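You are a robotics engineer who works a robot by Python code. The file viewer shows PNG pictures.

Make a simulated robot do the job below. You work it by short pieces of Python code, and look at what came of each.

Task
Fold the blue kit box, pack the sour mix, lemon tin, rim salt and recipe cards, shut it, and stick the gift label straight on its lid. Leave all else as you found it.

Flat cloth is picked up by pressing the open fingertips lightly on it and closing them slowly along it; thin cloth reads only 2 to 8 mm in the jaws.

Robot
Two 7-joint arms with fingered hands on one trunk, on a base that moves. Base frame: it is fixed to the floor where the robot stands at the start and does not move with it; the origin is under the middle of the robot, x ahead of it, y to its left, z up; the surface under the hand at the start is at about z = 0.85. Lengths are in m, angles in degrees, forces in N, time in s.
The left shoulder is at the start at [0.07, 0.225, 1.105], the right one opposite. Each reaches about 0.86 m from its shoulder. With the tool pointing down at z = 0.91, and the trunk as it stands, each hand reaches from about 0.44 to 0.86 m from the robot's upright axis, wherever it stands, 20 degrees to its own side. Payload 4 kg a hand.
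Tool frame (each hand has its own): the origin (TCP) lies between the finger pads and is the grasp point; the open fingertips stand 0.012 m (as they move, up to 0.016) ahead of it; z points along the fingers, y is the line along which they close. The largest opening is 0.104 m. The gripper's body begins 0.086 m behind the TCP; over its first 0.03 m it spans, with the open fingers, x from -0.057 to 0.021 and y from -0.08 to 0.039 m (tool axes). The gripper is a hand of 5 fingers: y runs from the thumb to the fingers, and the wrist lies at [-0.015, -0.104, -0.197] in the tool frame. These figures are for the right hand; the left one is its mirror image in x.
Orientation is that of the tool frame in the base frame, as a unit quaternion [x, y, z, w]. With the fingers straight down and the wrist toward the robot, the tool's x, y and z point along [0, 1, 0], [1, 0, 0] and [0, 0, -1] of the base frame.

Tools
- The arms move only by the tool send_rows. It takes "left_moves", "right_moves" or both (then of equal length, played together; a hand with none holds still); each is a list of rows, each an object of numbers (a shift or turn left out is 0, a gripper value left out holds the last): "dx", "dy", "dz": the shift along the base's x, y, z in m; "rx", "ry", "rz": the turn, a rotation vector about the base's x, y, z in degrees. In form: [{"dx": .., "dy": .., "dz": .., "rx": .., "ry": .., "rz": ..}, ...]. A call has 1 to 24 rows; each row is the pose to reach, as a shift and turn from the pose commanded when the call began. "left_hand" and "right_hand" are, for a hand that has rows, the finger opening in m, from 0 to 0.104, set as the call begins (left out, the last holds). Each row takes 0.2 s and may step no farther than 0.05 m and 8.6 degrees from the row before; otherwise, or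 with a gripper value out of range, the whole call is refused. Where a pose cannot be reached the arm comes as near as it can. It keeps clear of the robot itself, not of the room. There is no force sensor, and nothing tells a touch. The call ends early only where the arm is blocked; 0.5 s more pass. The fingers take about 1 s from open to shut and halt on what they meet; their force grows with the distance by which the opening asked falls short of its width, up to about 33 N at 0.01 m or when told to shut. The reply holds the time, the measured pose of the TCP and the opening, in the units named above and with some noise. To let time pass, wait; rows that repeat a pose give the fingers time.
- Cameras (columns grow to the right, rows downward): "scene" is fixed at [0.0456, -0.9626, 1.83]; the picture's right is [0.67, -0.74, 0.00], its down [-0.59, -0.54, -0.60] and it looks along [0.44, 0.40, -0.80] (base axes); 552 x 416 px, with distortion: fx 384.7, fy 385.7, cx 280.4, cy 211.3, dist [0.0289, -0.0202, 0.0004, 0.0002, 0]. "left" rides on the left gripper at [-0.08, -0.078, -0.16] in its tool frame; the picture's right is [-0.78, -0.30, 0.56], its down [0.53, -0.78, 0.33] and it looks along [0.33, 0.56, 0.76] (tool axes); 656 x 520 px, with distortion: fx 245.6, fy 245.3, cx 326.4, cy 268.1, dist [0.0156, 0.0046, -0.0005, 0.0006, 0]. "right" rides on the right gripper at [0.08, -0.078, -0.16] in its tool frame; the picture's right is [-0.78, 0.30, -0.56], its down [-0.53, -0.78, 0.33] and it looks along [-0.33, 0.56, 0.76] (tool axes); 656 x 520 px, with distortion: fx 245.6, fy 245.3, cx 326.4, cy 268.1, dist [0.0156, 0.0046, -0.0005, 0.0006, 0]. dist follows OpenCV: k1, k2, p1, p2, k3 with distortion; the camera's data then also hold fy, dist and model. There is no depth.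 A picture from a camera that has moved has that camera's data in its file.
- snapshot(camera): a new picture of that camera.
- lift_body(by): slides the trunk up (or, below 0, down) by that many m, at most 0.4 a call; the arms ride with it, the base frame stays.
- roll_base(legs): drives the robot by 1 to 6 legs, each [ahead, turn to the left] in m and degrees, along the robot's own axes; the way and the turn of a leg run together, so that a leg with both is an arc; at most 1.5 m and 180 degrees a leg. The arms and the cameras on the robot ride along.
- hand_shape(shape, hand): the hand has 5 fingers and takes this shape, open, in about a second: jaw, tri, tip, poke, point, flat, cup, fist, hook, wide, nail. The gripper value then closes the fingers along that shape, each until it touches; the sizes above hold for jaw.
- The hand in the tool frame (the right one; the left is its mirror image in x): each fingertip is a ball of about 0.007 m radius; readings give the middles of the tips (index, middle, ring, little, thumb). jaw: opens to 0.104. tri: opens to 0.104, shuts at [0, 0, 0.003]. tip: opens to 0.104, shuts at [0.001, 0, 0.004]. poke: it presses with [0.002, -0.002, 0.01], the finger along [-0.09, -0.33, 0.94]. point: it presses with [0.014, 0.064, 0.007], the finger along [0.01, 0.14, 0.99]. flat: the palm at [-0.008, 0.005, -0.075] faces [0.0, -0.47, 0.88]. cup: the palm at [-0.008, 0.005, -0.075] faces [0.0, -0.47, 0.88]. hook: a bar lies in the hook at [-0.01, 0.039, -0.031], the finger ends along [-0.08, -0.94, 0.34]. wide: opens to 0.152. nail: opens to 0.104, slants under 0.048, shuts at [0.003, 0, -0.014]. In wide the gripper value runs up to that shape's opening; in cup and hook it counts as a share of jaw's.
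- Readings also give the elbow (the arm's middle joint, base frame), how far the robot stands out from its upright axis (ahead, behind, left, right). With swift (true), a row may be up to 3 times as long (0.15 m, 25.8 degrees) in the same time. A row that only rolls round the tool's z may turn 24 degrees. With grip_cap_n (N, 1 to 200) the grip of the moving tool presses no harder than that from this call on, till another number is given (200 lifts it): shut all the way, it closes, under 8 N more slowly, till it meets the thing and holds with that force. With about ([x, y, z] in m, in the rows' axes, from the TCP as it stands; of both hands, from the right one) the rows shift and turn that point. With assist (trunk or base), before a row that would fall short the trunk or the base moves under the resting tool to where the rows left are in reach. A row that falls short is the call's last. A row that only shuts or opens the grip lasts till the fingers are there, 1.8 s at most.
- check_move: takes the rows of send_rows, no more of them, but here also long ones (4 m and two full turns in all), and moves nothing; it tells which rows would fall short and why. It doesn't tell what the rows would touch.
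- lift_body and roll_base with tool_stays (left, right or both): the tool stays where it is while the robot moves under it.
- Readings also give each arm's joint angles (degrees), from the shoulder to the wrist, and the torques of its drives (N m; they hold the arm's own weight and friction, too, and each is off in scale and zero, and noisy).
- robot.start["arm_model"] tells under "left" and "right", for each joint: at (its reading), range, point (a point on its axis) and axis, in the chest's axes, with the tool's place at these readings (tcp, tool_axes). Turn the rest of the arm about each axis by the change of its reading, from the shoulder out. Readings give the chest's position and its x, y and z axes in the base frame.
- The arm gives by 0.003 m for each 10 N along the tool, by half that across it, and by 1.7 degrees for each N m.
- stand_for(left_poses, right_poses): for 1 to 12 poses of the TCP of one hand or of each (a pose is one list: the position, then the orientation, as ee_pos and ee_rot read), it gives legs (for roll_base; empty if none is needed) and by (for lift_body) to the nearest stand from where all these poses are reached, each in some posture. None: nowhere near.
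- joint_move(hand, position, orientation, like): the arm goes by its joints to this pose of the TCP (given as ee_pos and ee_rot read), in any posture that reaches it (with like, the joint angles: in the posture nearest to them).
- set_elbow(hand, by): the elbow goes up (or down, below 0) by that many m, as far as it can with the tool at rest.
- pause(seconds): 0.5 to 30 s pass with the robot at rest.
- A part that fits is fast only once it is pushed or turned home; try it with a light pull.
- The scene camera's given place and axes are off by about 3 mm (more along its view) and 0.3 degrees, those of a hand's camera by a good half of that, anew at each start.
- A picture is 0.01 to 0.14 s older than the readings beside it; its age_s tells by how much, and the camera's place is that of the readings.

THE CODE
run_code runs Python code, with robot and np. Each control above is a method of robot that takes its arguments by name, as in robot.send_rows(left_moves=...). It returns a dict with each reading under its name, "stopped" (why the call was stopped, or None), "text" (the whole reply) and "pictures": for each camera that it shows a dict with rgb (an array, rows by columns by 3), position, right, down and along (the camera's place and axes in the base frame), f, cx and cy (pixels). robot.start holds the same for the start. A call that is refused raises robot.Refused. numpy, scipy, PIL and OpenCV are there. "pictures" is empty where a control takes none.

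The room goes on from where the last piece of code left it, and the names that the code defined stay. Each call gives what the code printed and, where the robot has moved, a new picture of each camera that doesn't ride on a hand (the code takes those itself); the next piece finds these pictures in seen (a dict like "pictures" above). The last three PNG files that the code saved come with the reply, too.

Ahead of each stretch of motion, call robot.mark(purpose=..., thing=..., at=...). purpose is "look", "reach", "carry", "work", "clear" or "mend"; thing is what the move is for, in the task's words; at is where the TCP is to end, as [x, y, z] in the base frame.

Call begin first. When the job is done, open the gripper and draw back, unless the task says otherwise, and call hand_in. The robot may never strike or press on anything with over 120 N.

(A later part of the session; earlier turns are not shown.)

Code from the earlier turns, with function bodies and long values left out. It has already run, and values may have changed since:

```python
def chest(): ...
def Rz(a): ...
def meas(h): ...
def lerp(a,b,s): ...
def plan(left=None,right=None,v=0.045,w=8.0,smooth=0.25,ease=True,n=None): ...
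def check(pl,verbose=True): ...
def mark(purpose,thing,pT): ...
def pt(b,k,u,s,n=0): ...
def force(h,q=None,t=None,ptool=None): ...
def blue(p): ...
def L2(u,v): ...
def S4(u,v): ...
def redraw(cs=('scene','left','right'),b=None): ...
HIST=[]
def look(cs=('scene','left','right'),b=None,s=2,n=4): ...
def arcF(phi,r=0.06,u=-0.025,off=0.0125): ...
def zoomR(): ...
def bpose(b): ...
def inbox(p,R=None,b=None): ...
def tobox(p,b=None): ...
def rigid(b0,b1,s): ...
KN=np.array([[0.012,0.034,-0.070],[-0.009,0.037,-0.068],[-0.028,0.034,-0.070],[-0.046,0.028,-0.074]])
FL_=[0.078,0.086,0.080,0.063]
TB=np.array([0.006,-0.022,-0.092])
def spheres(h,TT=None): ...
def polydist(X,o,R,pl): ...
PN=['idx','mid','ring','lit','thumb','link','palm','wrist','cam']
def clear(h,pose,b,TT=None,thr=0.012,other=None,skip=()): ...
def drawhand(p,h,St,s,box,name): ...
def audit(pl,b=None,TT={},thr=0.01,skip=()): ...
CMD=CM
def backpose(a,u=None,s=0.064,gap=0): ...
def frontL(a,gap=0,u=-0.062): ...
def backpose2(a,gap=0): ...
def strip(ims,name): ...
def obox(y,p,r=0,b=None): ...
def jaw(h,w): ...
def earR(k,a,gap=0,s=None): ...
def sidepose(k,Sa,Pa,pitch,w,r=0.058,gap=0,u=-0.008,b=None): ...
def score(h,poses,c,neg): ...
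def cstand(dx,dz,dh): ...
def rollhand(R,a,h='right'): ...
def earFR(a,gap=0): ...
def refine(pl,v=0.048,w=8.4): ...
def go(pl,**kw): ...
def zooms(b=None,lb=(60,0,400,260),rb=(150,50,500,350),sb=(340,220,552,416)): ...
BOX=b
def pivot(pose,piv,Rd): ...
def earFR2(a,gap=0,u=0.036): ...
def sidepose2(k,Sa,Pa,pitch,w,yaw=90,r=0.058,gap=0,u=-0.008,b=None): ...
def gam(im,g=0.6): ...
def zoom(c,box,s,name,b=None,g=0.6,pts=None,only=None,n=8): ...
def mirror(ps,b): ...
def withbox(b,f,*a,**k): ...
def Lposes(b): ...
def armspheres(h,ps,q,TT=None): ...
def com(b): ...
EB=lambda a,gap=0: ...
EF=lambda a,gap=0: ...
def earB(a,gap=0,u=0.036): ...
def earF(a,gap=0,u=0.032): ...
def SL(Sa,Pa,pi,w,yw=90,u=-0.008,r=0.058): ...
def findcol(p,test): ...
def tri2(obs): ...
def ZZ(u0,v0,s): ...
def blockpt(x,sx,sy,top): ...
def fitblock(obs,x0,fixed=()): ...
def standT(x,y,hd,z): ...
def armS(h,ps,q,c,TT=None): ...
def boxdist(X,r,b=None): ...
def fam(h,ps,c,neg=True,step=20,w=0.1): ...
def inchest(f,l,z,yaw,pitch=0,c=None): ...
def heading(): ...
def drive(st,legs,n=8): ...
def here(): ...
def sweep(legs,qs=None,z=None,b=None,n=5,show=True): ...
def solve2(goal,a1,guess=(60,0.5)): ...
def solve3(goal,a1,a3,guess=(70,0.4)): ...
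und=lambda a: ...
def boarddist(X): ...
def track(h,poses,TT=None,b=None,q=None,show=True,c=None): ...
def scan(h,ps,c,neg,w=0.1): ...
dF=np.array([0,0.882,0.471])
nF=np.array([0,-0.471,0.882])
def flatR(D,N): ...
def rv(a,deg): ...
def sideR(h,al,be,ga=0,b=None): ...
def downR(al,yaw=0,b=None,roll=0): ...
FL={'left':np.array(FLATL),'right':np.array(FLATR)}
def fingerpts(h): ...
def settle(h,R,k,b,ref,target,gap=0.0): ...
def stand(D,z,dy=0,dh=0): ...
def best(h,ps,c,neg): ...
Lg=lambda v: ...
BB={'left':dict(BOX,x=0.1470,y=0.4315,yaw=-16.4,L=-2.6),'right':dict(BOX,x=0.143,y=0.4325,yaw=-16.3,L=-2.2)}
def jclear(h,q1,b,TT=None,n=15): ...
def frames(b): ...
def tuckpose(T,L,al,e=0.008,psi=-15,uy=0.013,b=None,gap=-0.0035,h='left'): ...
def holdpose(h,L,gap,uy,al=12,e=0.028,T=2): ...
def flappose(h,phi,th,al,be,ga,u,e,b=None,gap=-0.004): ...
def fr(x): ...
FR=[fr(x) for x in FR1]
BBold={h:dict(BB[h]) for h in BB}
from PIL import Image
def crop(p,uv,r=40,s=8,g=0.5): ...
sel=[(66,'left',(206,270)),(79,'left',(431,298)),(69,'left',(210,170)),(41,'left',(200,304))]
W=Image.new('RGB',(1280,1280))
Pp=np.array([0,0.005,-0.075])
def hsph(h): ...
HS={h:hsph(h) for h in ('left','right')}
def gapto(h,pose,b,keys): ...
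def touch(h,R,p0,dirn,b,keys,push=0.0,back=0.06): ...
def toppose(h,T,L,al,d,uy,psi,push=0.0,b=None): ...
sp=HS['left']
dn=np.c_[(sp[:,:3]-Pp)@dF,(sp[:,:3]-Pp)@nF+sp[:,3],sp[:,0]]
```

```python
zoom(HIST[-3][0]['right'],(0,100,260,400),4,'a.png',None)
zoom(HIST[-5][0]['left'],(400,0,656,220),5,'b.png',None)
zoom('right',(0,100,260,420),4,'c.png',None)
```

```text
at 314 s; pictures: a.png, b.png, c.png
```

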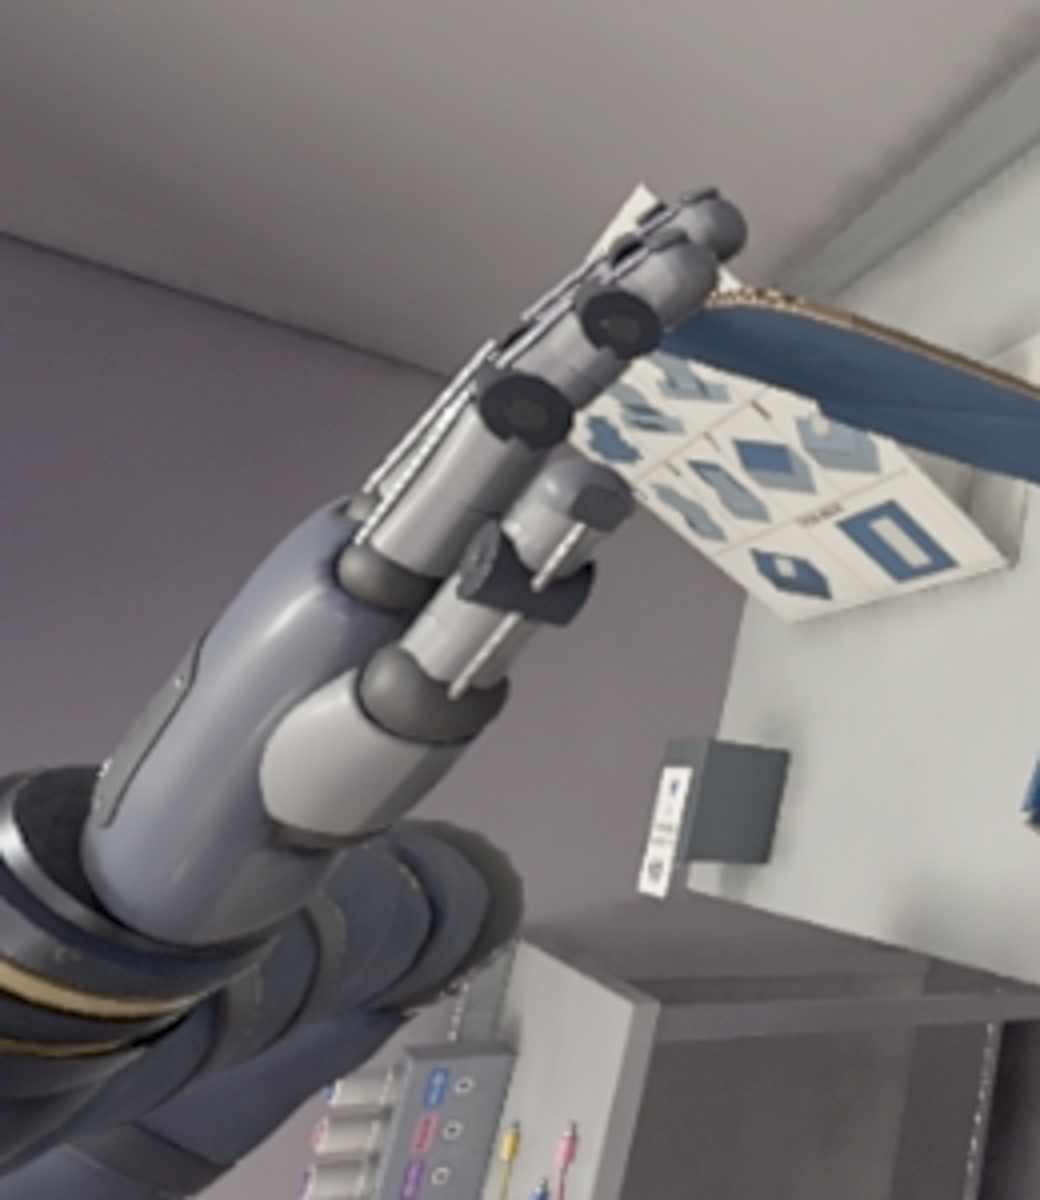

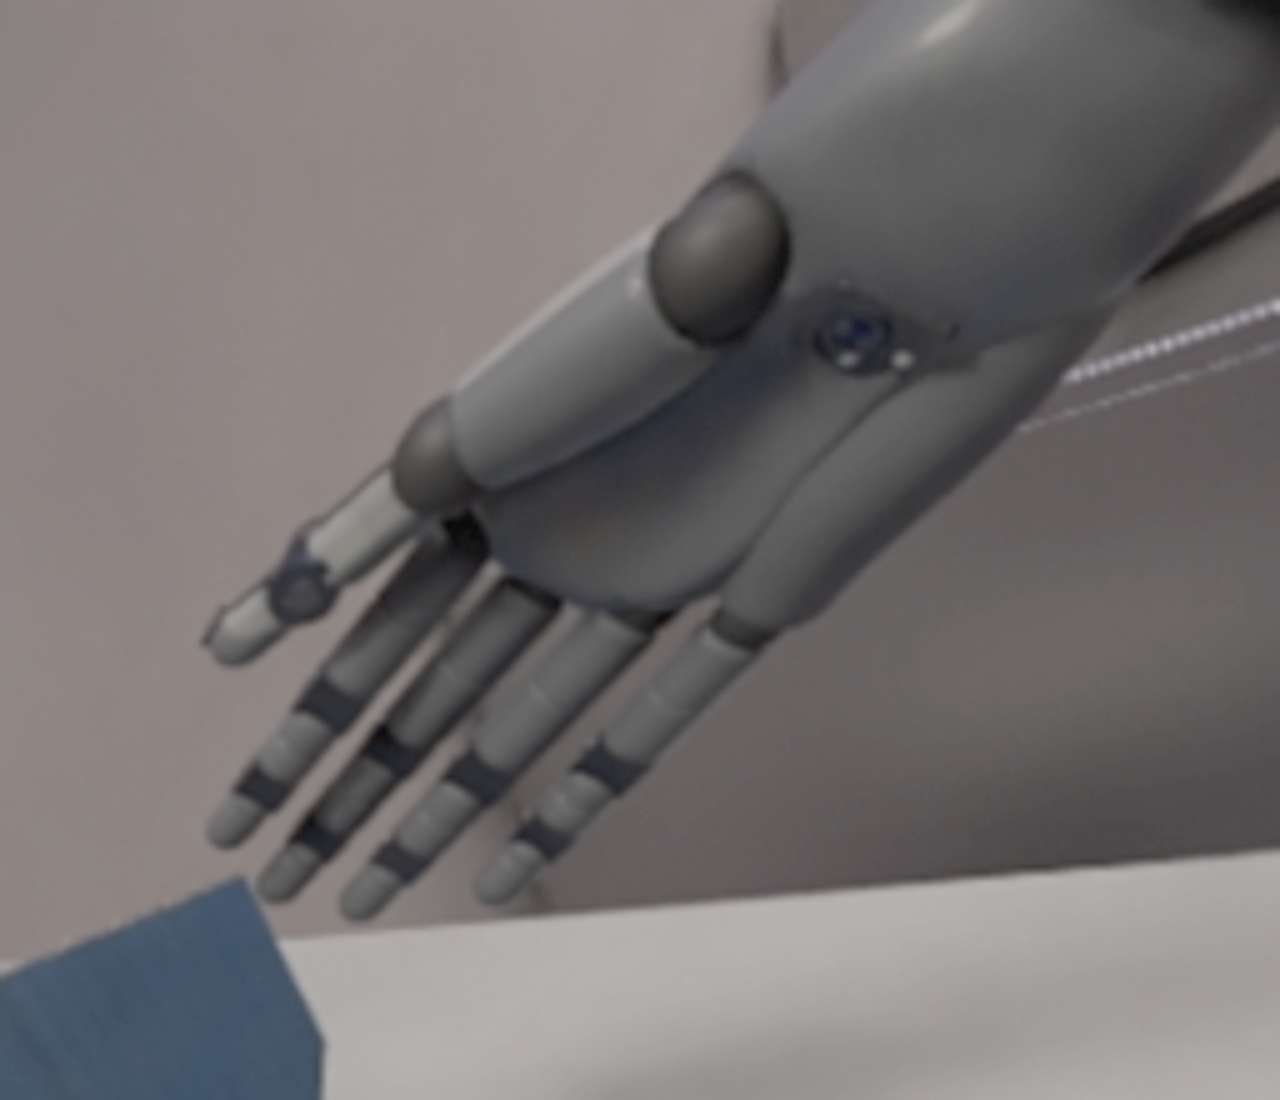

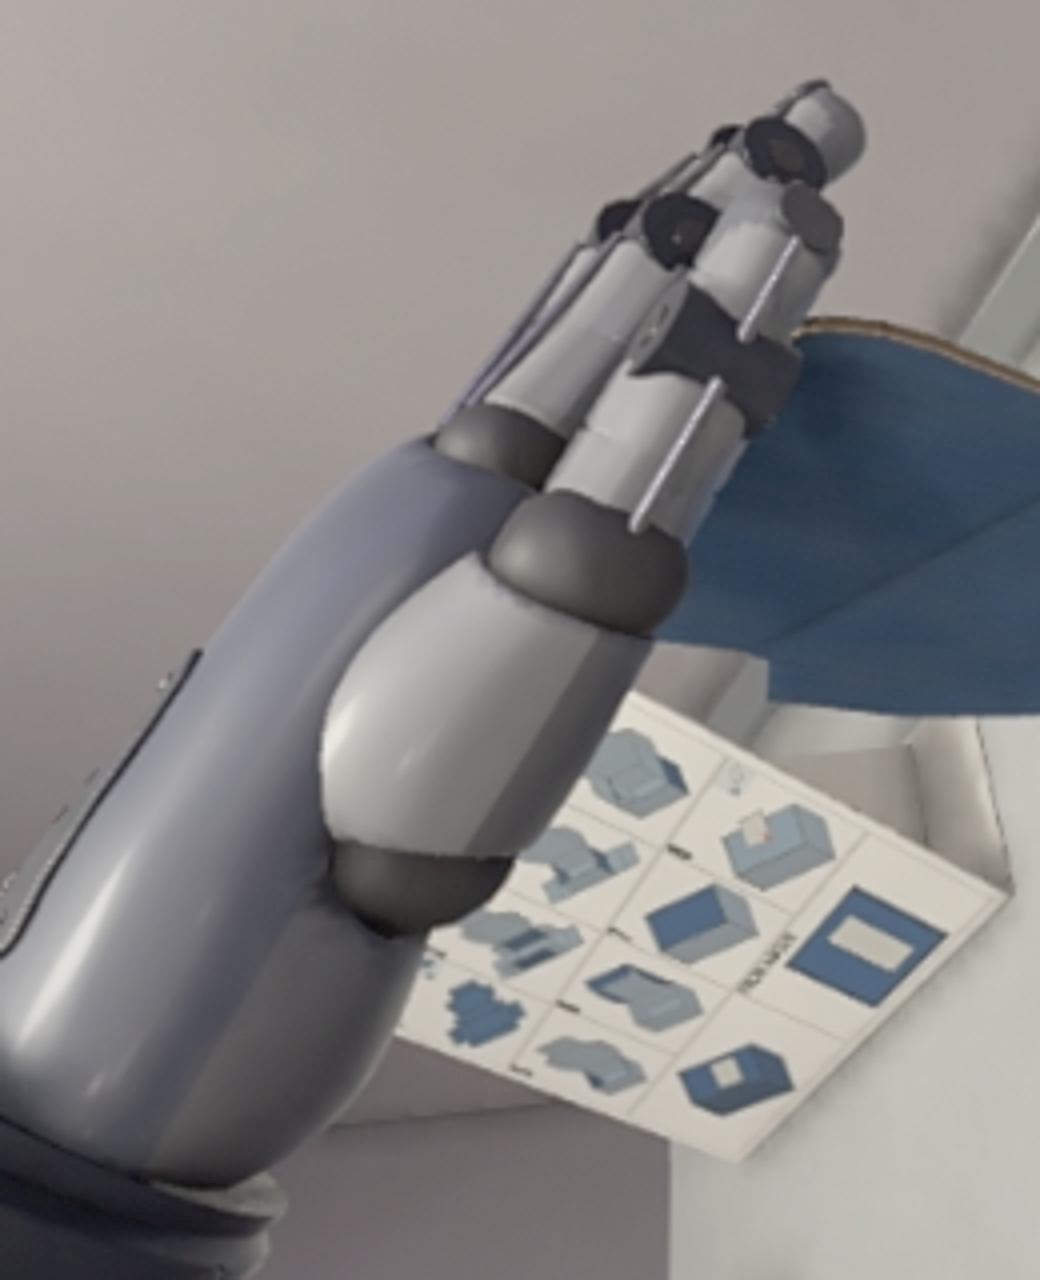

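```python
def hsph(h):
    m=np.array([1 if h=='right' else -1,1,1.]); out=[]
    for i in range(4):
        for s in np.linspace(0,1,22): out.append([*(KN[i]*m*(1-s)+FL[h][i]*s),0.0085-0.0018*s,i])
    for s in np.linspace(0,1,26): out.append([*(TB*m*(1-s)+FL[h][4]*s),0.0135 if s<0.4 else 0.0105-0.0035*(s-0.4)/0.6,4])
    for d in np.arange(-0.05,0.011,0.005):
        for x in np.linspace(-0.040,0.006,5): out.append([*((Pp+dF*d+nF*(-0.016)+[x*(1+min(d,0)*3),0,0])*m),0.016,6])
    sp=spheres(h,FL[h]); return np.vstack([np.array(out),sp[sp[:,4]>=7]])
HS={h:hsph(h) for h in ('left','right')}
def toppose(h,T,L,al,d,uy,psi,push=0.0,b=None,roll=9):
    bb=dict(b or BB[h]); bb.update(T=T,L=L); R0_=downR(al,0,bb); R=rv(R0_@nF,-psi)@R0_; R=rv(R@dF,-roll if h=='left' else roll)@R
    ref=Pp+dF*d+np.array([-0.012 if h=='right' else 0.012,0,0])
    ps,info=touch(h,R,pt(bb,'T',uy,0.069)-R@ref,R0_@nF,bb,['T'],push); return ps,bb,info
def hclear(h,pose,b,skip=(),other=None,thr=0.012):
    sp=HS[h]; X=pose[0]+sp[:,:3]@pose[1].T; res={}
    for k,(o,R,pg) in frames(b).items():
        if k in skip: continue
        d=polydist(X,o,R,pg)-sp[:,3]-0.0013; i=d.argmin()
        if d[i]<thr: res[k]=(PN[int(sp[i,4])],int(round(d[i]*1000)))
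    if other is not None:
        s2=HS['left' if h=='right' else 'right']; X2=other[0]+s2[:,:3]@other[1].T
        D=np.linalg.norm(X[:,None]-X2[None],axis=-1)-sp[:,3:4]-s2[:,3][None]; i,j=np.unravel_index(D.argmin(),D.shape)
        res['hand']=(PN[int(sp[i,4])],PN[int(s2[j,4])],int(round(D[i,j]*1000)))
    return res
for h in BB: BB[h].update(LR=35)
print(gapto('left',meas('left'),dict(BB['left'],T=0),['T']), gapto('right',meas('right'),dict(BB['right'],LR=39.5),['LR']))
TK=[]
for T,L,al,d in [(0,5,20,-0.005),(12,6,20,-0.006),(25,6,14,-0.01),(38,5,6,-0.015),(52,4,0,-0.025),(66,3,-3,-0.037),(78,2,-3,-0.047),(88,2,-2,-0.053)]:
    ps,bb,info=toppose('left',T,L,al,d,0.0,-8); TK.append((ps,bb)); print(T,np.round(tobox(ps[0]),3),info)
track('left',[x[0] for x in TK],FL['left'],[x[1] for x in TK])
# support
bb=dict(BB['right'],L=5,T=0); R=sideR('right',42,26,0,bb)
SUP,info=touch('right',R,pt(bb,'L',-0.02,0.125)-R@FL['right'][0],-frames(bb)['L'][1][:,2],bb,['L']); print(info,np.round(tobox(SUP[0]),3))
track('right',[SUP],FL['right'],bb)
for ps,b2 in TK: print(b2['T'],hclear('right',SUP,dict(BB['right'],T=b2['T'],L=5),other=ps))
```

```text
(np.float64(-0.0015054980665210266), 'T', np.int64(76)) (np.float64(-0.0018065251326984224), 'LR', np.int64(87))
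0 [ 0.081 -0.027  0.244] ('T', 'thumb', 'd 0.000 x -0.019', [-0.031, 0.082, -0.007])
12 [ 0.064 -0.027  0.241] ('T', 'thumb', 'd -0.003 x -0.017', [-0.029, 0.082, -0.008])
25 [ 0.06  -0.028  0.236] ('T', 'thumb', 'd -0.007 x -0.016', [-0.027, 0.08, -0.01])
38 [ 0.065 -0.029  0.231] ('T', 'thumb', 'd -0.010 x -0.014', [-0.026, 0.078, -0.012])
52 [ 0.073 -0.03   0.224] ('T', 'thumb', 'd -0.021 x -0.010', [-0.022, 0.077, -0.013])
66 [ 0.083 -0.032  0.214] ('T', 'thumb', 'd -0.032 x -0.006', [-0.018, 0.073, -0.014])
78 [ 0.092 -0.033  0.199] ('T', 'thumb', 'd -0.032 x -0.006', [-0.019, 0.06, -0.015])
88 [ 0.095 -0.034  0.19 ] ('T', 'wrist', 'd -0.067 x 0.015', [0.007, 0.084, -0.025])
left 0 [0.196 0.427 0.244] [ 48  22 -52 107  29 -76  49] e 0.0 0.0 elbow [0.03 0.81 0.3 ] board 0.301(-1) wall 0.364 arm-box T 0.109
left 1 [0.181 0.434 0.241] [ 46  24 -52 110  28 -78  50] e 0.0 0.0 elbow [0.03 0.82 0.29] board 0.304(-1) wall 0.380 arm-box T 0.108
left 2 [0.177 0.435 0.236] [ 43  25 -53 114  21 -73  52] e 0.0 0.0 elbow [0.02 0.84 0.28] board 0.310(-1) wall 0.387 arm-box T 0.105
left 3 [0.181 0.433 0.231] [ 38  27 -54 116  11 -65  54] e 0.0 0.0 elbow [-0.    0.85  0.27] board 0.318(-1) wall 0.388 arm-box T 0.100
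left 4 [0.188 0.428 0.224] [ 35  27 -55 115   3 -59  55] e 0.0 0.0 elbow [-0.02  0.85  0.26] board 0.324(-1) wall 0.387 arm-box T 0.092
left 5 [0.196 0.422 0.214] [ 33  26 -55 112  -2 -54  56] e 0.0 0.0 elbow [-0.02  0.85  0.25] board 0.325(-13) wall 0.382 arm-box T 0.081
left 6 [0.203 0.417 0.199] [ 32  25 -55 109  -4 -51  57] e 0.0 0.0 elbow [-0.03  0.84  0.25] board 0.319(-13) wall 0.374 arm-box T 0.071
left 7 [0.206 0.414 0.19 ] [ 33  24 -56 107  -3 -51  57] e 0.0 0.0 elbow [-0.02  0.84  0.24] board 0.316(-12) wall 0.370 arm-box T 0.068
('L', 'idx', 'd 0.104 x 0.012', [-0.02, 0.125, 0.008]) [-0.029 -0.019  0.226]
right 0 [0.102 0.484 0.226] [ 14  28 -37 117  47 -43  87] e 0.0 0.0 elbow [-0.29  0.17  0.21] board 0.357(-60) wall 0.472 arm-box LR 0.101
0 {'L': ('idx', 0), 'hand': ('thumb', 'thumb', 58)}
12 {'L': ('idx', 0), 'hand': ('thumb', 'thumb', 51)}
25 {'L': ('idx', 0), 'T': ('thumb', 9), 'hand': ('thumb', 'thumb', 43)}
38 {'L': ('idx', 0), 'T': ('thumb', 4), 'hand': ('thumb', 'thumb', 36)}
52 {'L': ('idx', 0), 'T': ('thumb', -2), 'hand': ('thumb', 'thumb', 26)}
66 {'L': ('idx', 0), 'T': ('thumb', -8), 'hand': ('thumb', 'thumb', 14)}
78 {'L': ('idx', 0), 'T': ('palm', -13), 'hand': ('thumb', 'thumb', 0)}
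88 {'L': ('idx', 0), 'T': ('palm', -15), 'hand': ('thumb', 'thumb', -7)}
at 314 s; pictures: none, as the robot has not moved
```

```python
TK=[]
for T,L,al,d in [(0,5,13,-0.005),(12,6,10,-0.006),(25,6,5,-0.01),(38,5,0,-0.015),(52,4,-4,-0.025),(66,3,-6,-0.037),(78,2,-5,-0.047)]:
    ps,bb,info=toppose('left',T,L,al,d,0.0,-8); TK.append((ps,bb)); print(T,np.round(tobox(ps[0]),3),info)
bb=dict(BB['right'],L=5,T=0); R=sideR('right',42,20,0,bb)
SUP,info=touch('right',R,pt(bb,'L',-0.02,0.125)-R@FL['right'][0],-frames(bb)['L'][1][:,2],bb,['L']); print(info,np.round(tobox(SUP[0]),3))
exb,eyb=Rz(BOX['yaw'])[:,0],Rz(BOX['yaw'])[:,1]; up=np.array([0,0,1.])
def sh(ps,x=0,y=0,z=0): return (ps[0]+exb*x+eyb*y+up*z,ps[1])
c=CMD['right']; print(np.round(tobox(c[0]),3))
wR=[sh(c,-0.035,-0.045,0.002),(sh(c,-0.085,-0.05,0.005)[0],lerp(c,SUP,0.4)[1]),(sh(c,-0.105,-0.0,0.008)[0],lerp(c,SUP,0.7)[1]),sh(SUP,-0.045,-0.04),sh(SUP,-0.008,-0.005)]
cl=CMD['left']; wL=[sh(cl,0.005,0,0.012),sh(lerp(cl,TK[0][0],0.7),0,0,0.018),sh(TK[0][0],0,0,0.012)]
pl=plan(left=wL,right=wR,v=0.04)
print(len(pl['left']),check(pl,False)['text'][:60])
for i in range(len(pl['left'])):
    print(i,hclear('right',pl['right'][i],dict(BB['right'],LR=37),other=pl['left'][i],thr=0.02),hclear('left',pl['left'][i],BB['left'],thr=0.02))
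```

```text
0 [ 0.089 -0.027  0.246] ('T', 'thumb', 'd 0.000 x -0.019', [-0.031, 0.083, -0.005])
12 [ 0.075 -0.027  0.244] ('T', 'thumb', 'd -0.003 x -0.017', [-0.029, 0.083, -0.006])
25 [ 0.07  -0.028  0.24 ] ('T', 'thumb', 'd -0.007 x -0.016', [-0.027, 0.082, -0.008])
38 [ 0.071 -0.029  0.235] ('T', 'thumb', 'd -0.010 x -0.014', [-0.026, 0.079, -0.011])
52 [ 0.077 -0.03   0.228] ('T', 'thumb', 'd -0.021 x -0.010', [-0.022, 0.078, -0.012])
66 [ 0.086 -0.032  0.218] ('T', 'thumb', 'd -0.032 x -0.006', [-0.018, 0.074, -0.014])
78 [ 0.094 -0.033  0.202] ('T', 'thumb', 'd -0.032 x -0.006', [-0.019, 0.06, -0.015])
('L', 'mid', 'd 0.115 x -0.010', [-0.018, 0.101, 0.008]) [-0.031 -0.02   0.219]
[-0.014 -0.125  0.215]
9 every row is in reach
left fingertips at the last pose, as n
0 {'LR': ('ring', 2), 'hand': ('thumb', 'thumb', 92)} {'T': ('lit', 4)}
1 {'LR': ('mid', 9), 'hand': ('thumb', 'thumb', 125)} {'T': ('lit', 12)}
2 {'hand': ('thumb', 'thumb', 149)} {'T': ('thumb', 14)}
3 {'hand': ('thumb', 'thumb', 145)} {'T': ('thumb', 16)}
4 {'hand': ('thumb', 'thumb', 129)} {'T': ('thumb', 17)}
5 {'hand': ('thumb', 'thumb', 111)} {'T': ('thumb', 18)}
6 {'hand': ('thumb', 'thumb', 94)} {'T': ('thumb', 15)}
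7 {'L': ('mid', 17), 'hand': ('thumb', 'thumb', 82)} {'T': ('thumb', 13)}
8 {'L': ('mid', 7), 'hand': ('thumb', 'thumb', 77)} {'T': ('thumb', 12)}
at 314 s; pictures: scene
```

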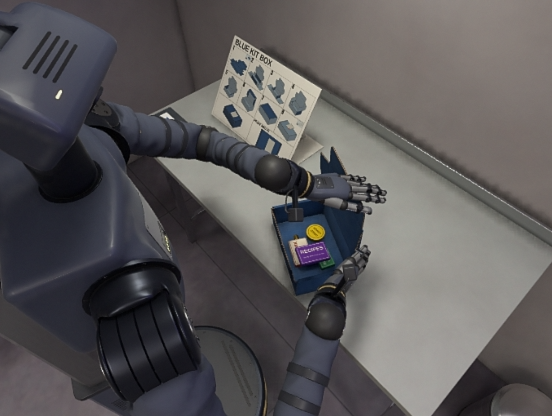

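```python
bb=dict(BB['right'],L=5,T=0); R=sideR('right',42,25,0,bb)
SUP,info=touch('right',R,pt(bb,'L',-0.02,0.125)-R@FL['right'][0],-frames(bb)['L'][1][:,2],bb,['L']); print(info)
wR=[sh(c,-0.012,-0.035,0.001),(sh(c,-0.07,-0.06,0.004)[0],lerp(c,SUP,0.3)[1]),(sh(c,-0.105,-0.005,0.008)[0],lerp(c,SUP,0.7)[1]),sh(SUP,-0.045,-0.04),sh(SUP,-0.008,-0.005)]
pl=plan(left=wL,right=wR,v=0.04)
for i in range(len(pl['left'])):
    print(i,hclear('right',pl['right'][i],dict(BB['right'],LR=30),thr=0.012))
mark('mend','blue kit box (firmer hold after it slid)',SUP[0])
go(pl)
look(b=dict(BOX,LR=30))
F0={h:force(h) for h in ('left','right')}; print(F0)
```

```text
('L', 'idx', 'd 0.104 x 0.012', [-0.02, 0.125, 0.008])
0 {'LR': ('ring', -1)}
1 {'LR': ('mid', 6)}
2 {}
3 {}
4 {}
5 {}
6 {}
7 {}
8 {'L': ('idx', 7)}
left T [0.2019 0.4216 0.2584] err mm [-1.1 -1.6  0.3] ang 0.2 w 0.0 q [47.4, 23.9, -53.7, 109.5, 23.5, -71.8, 51.0] tq [14.49, 0.29, 4.93, 3.23, -0.52, 0.9, 0.06]
right T [0.0931 0.4837 0.2252] err mm [1.  1.  0.1] ang 0.4 w 0.0 q [11.2, 28.5, -36.3, 118.2, 46.4, -41.4, 85.4] tq [8.56, 1.76, 3.8, 6.15, 0.15, 1.13, -0.24]
{'left': array([-1.6,  1.7,  1.4]), 'right': array([ 0.3,  0.4, -0.8])}
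at 317 s; pictures: scene, scene.png, left.png, right.png
```

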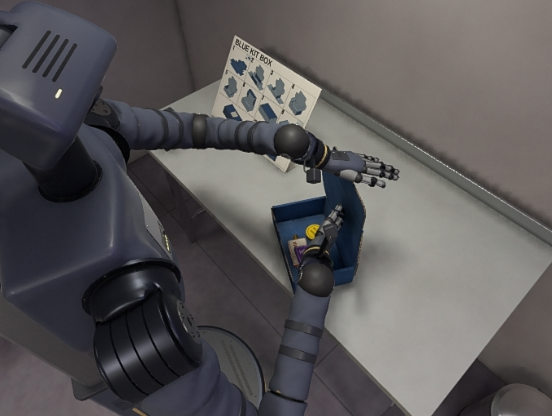

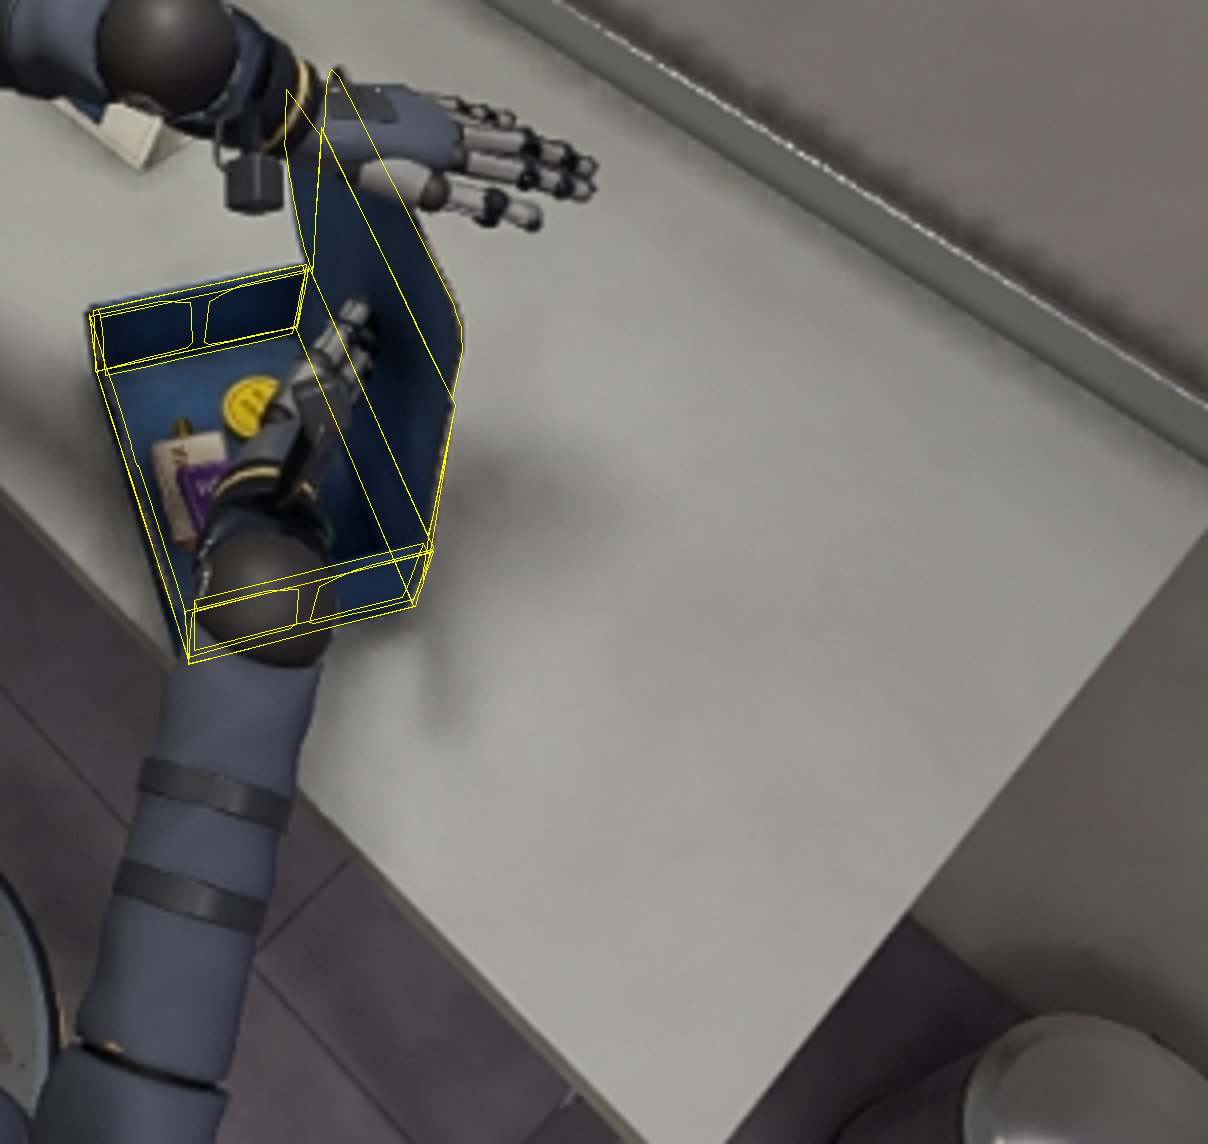

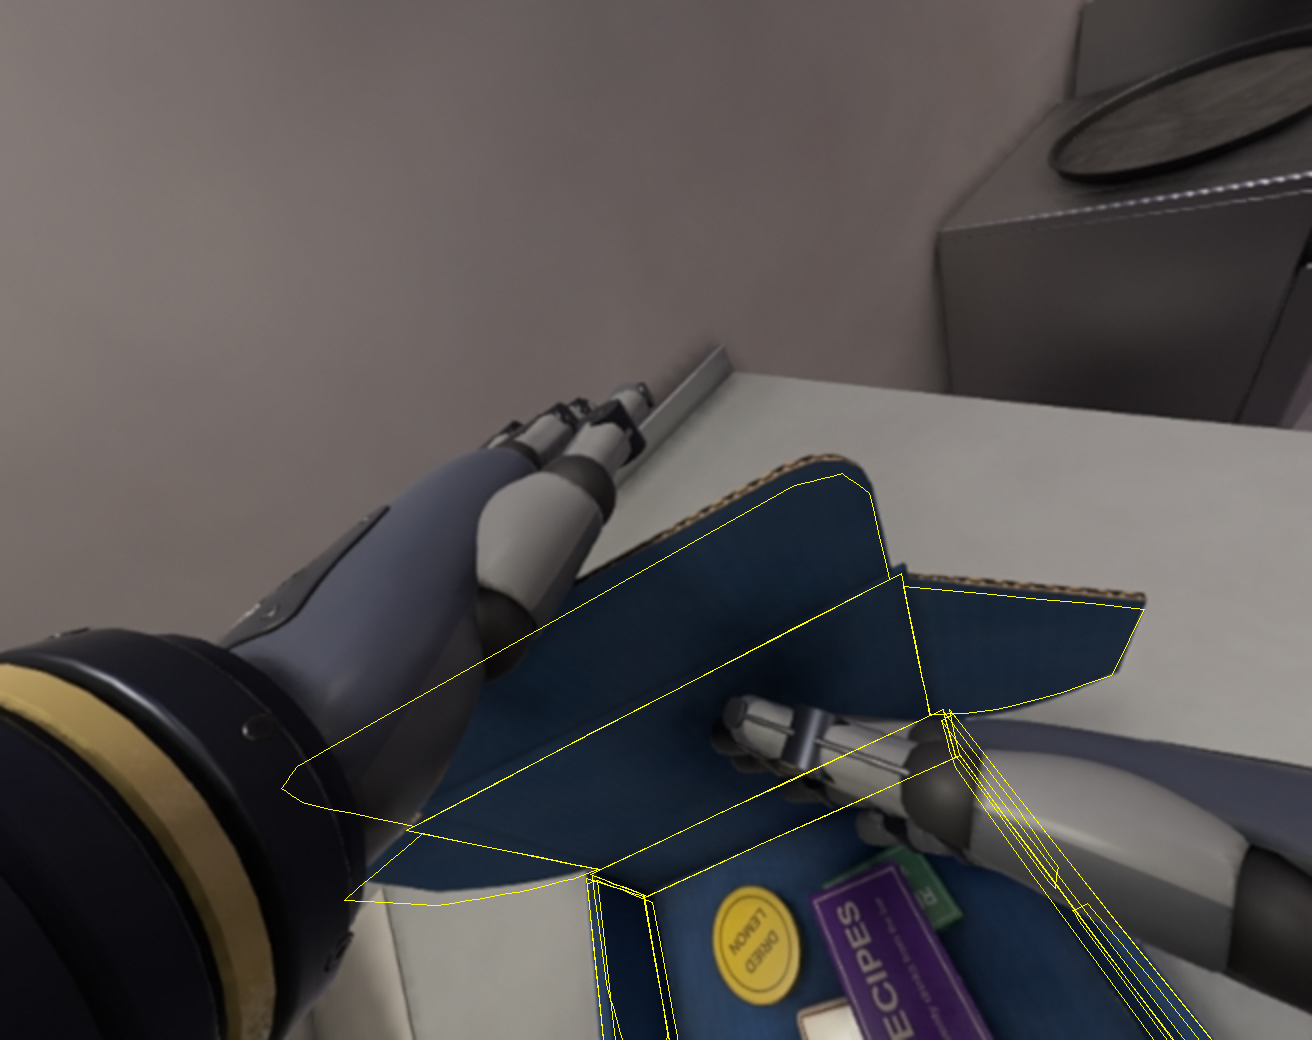

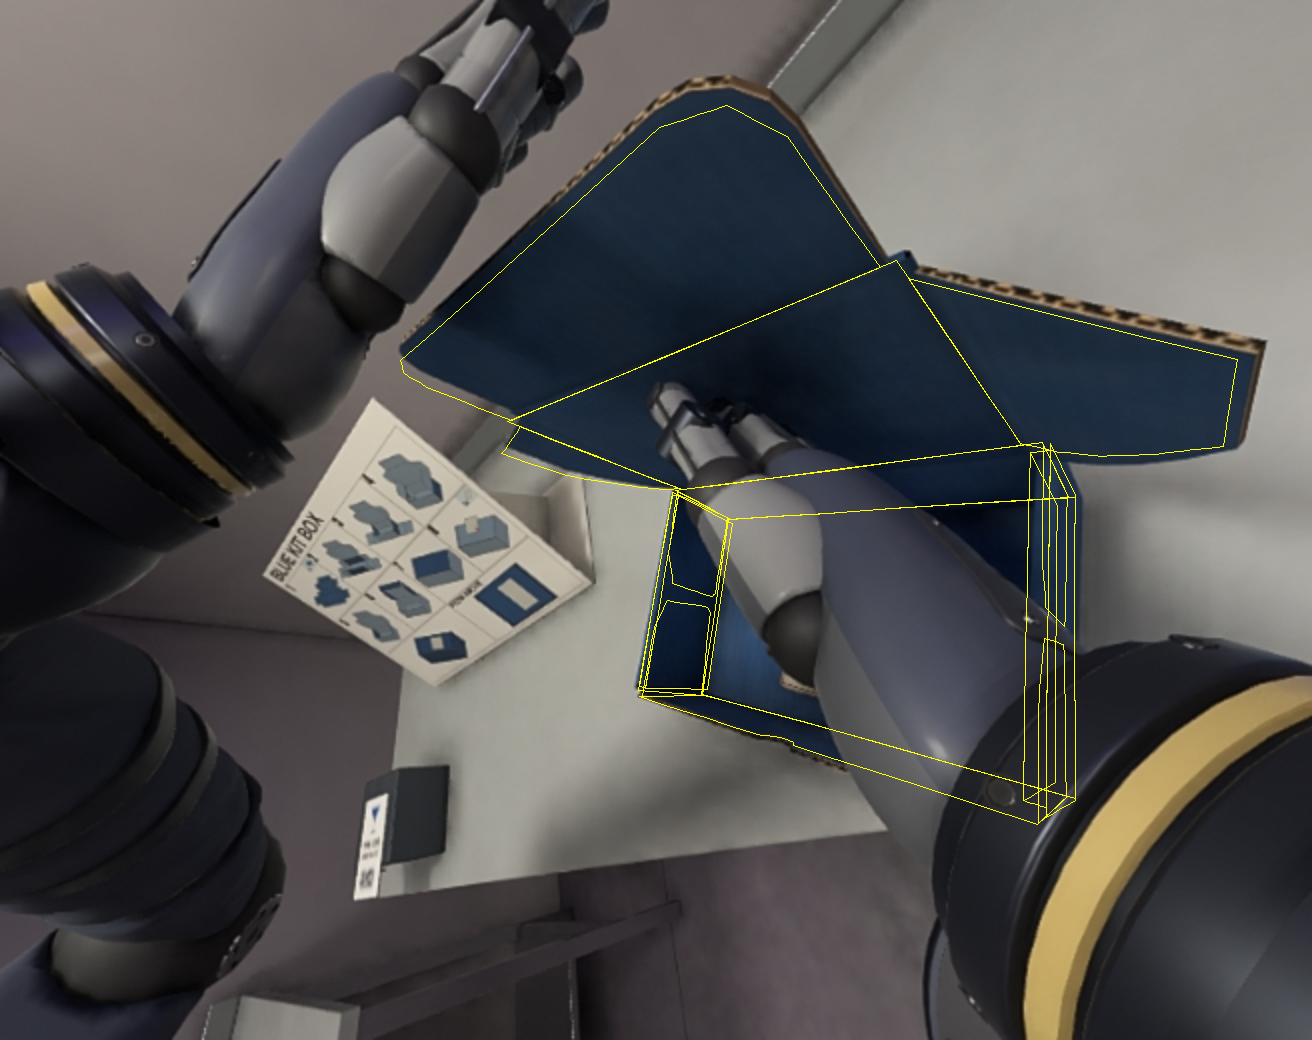

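```python
BOX.update(LR=29,L=4); 
for h in BB: BB[h].update(LR=29,L=4)
pl=plan(left=[sh(TK[0][0],0.003,0,0.001)]+[sh(x[0],0,0,-0.002) for x in TK[1:4]],v=0.01,w=4)
n=len(pl['left']); pl['right']=[lerp(CMD['right'],SUP,min(1,(i+1)/2)) for i in range(n)]; print(n)
mark('work','blue kit box (fold the tuck flap)',TK[-1][0][0])
go(pl)
look(b=dict(BOX,T=36,L=5))
print({h:force(h)-F0[h] for h in ('left','right')})
```

```text
7
left T [0.1844 0.4302 0.2412] err mm [-1.8  0.2  8.1] ang 0.7 w 0.0 q [36.6, 27.6, -55.1, 116.6, 3.9, -60.6, 55.8] tq [6.55, 2.68, -0.12, 0.99, 0.66, -0.26, -0.2]
right T [0.1006 0.4846 0.225 ] err mm [-0.9  1.1 -0.1] ang 0.3 w 0.0957 q [13.4, 28.4, -37.5, 116.7, 46.9, -41.0, 86.2] tq [9.89, 2.22, 5.05, 5.87, -0.23, 1.32, -0.27]
{'left': array([ 1.2,  1.2, 10.7]), 'right': array([-1.2,  2.1, -0.5])}
at 319 s; pictures: scene, scene.png, left.png, right.png
```

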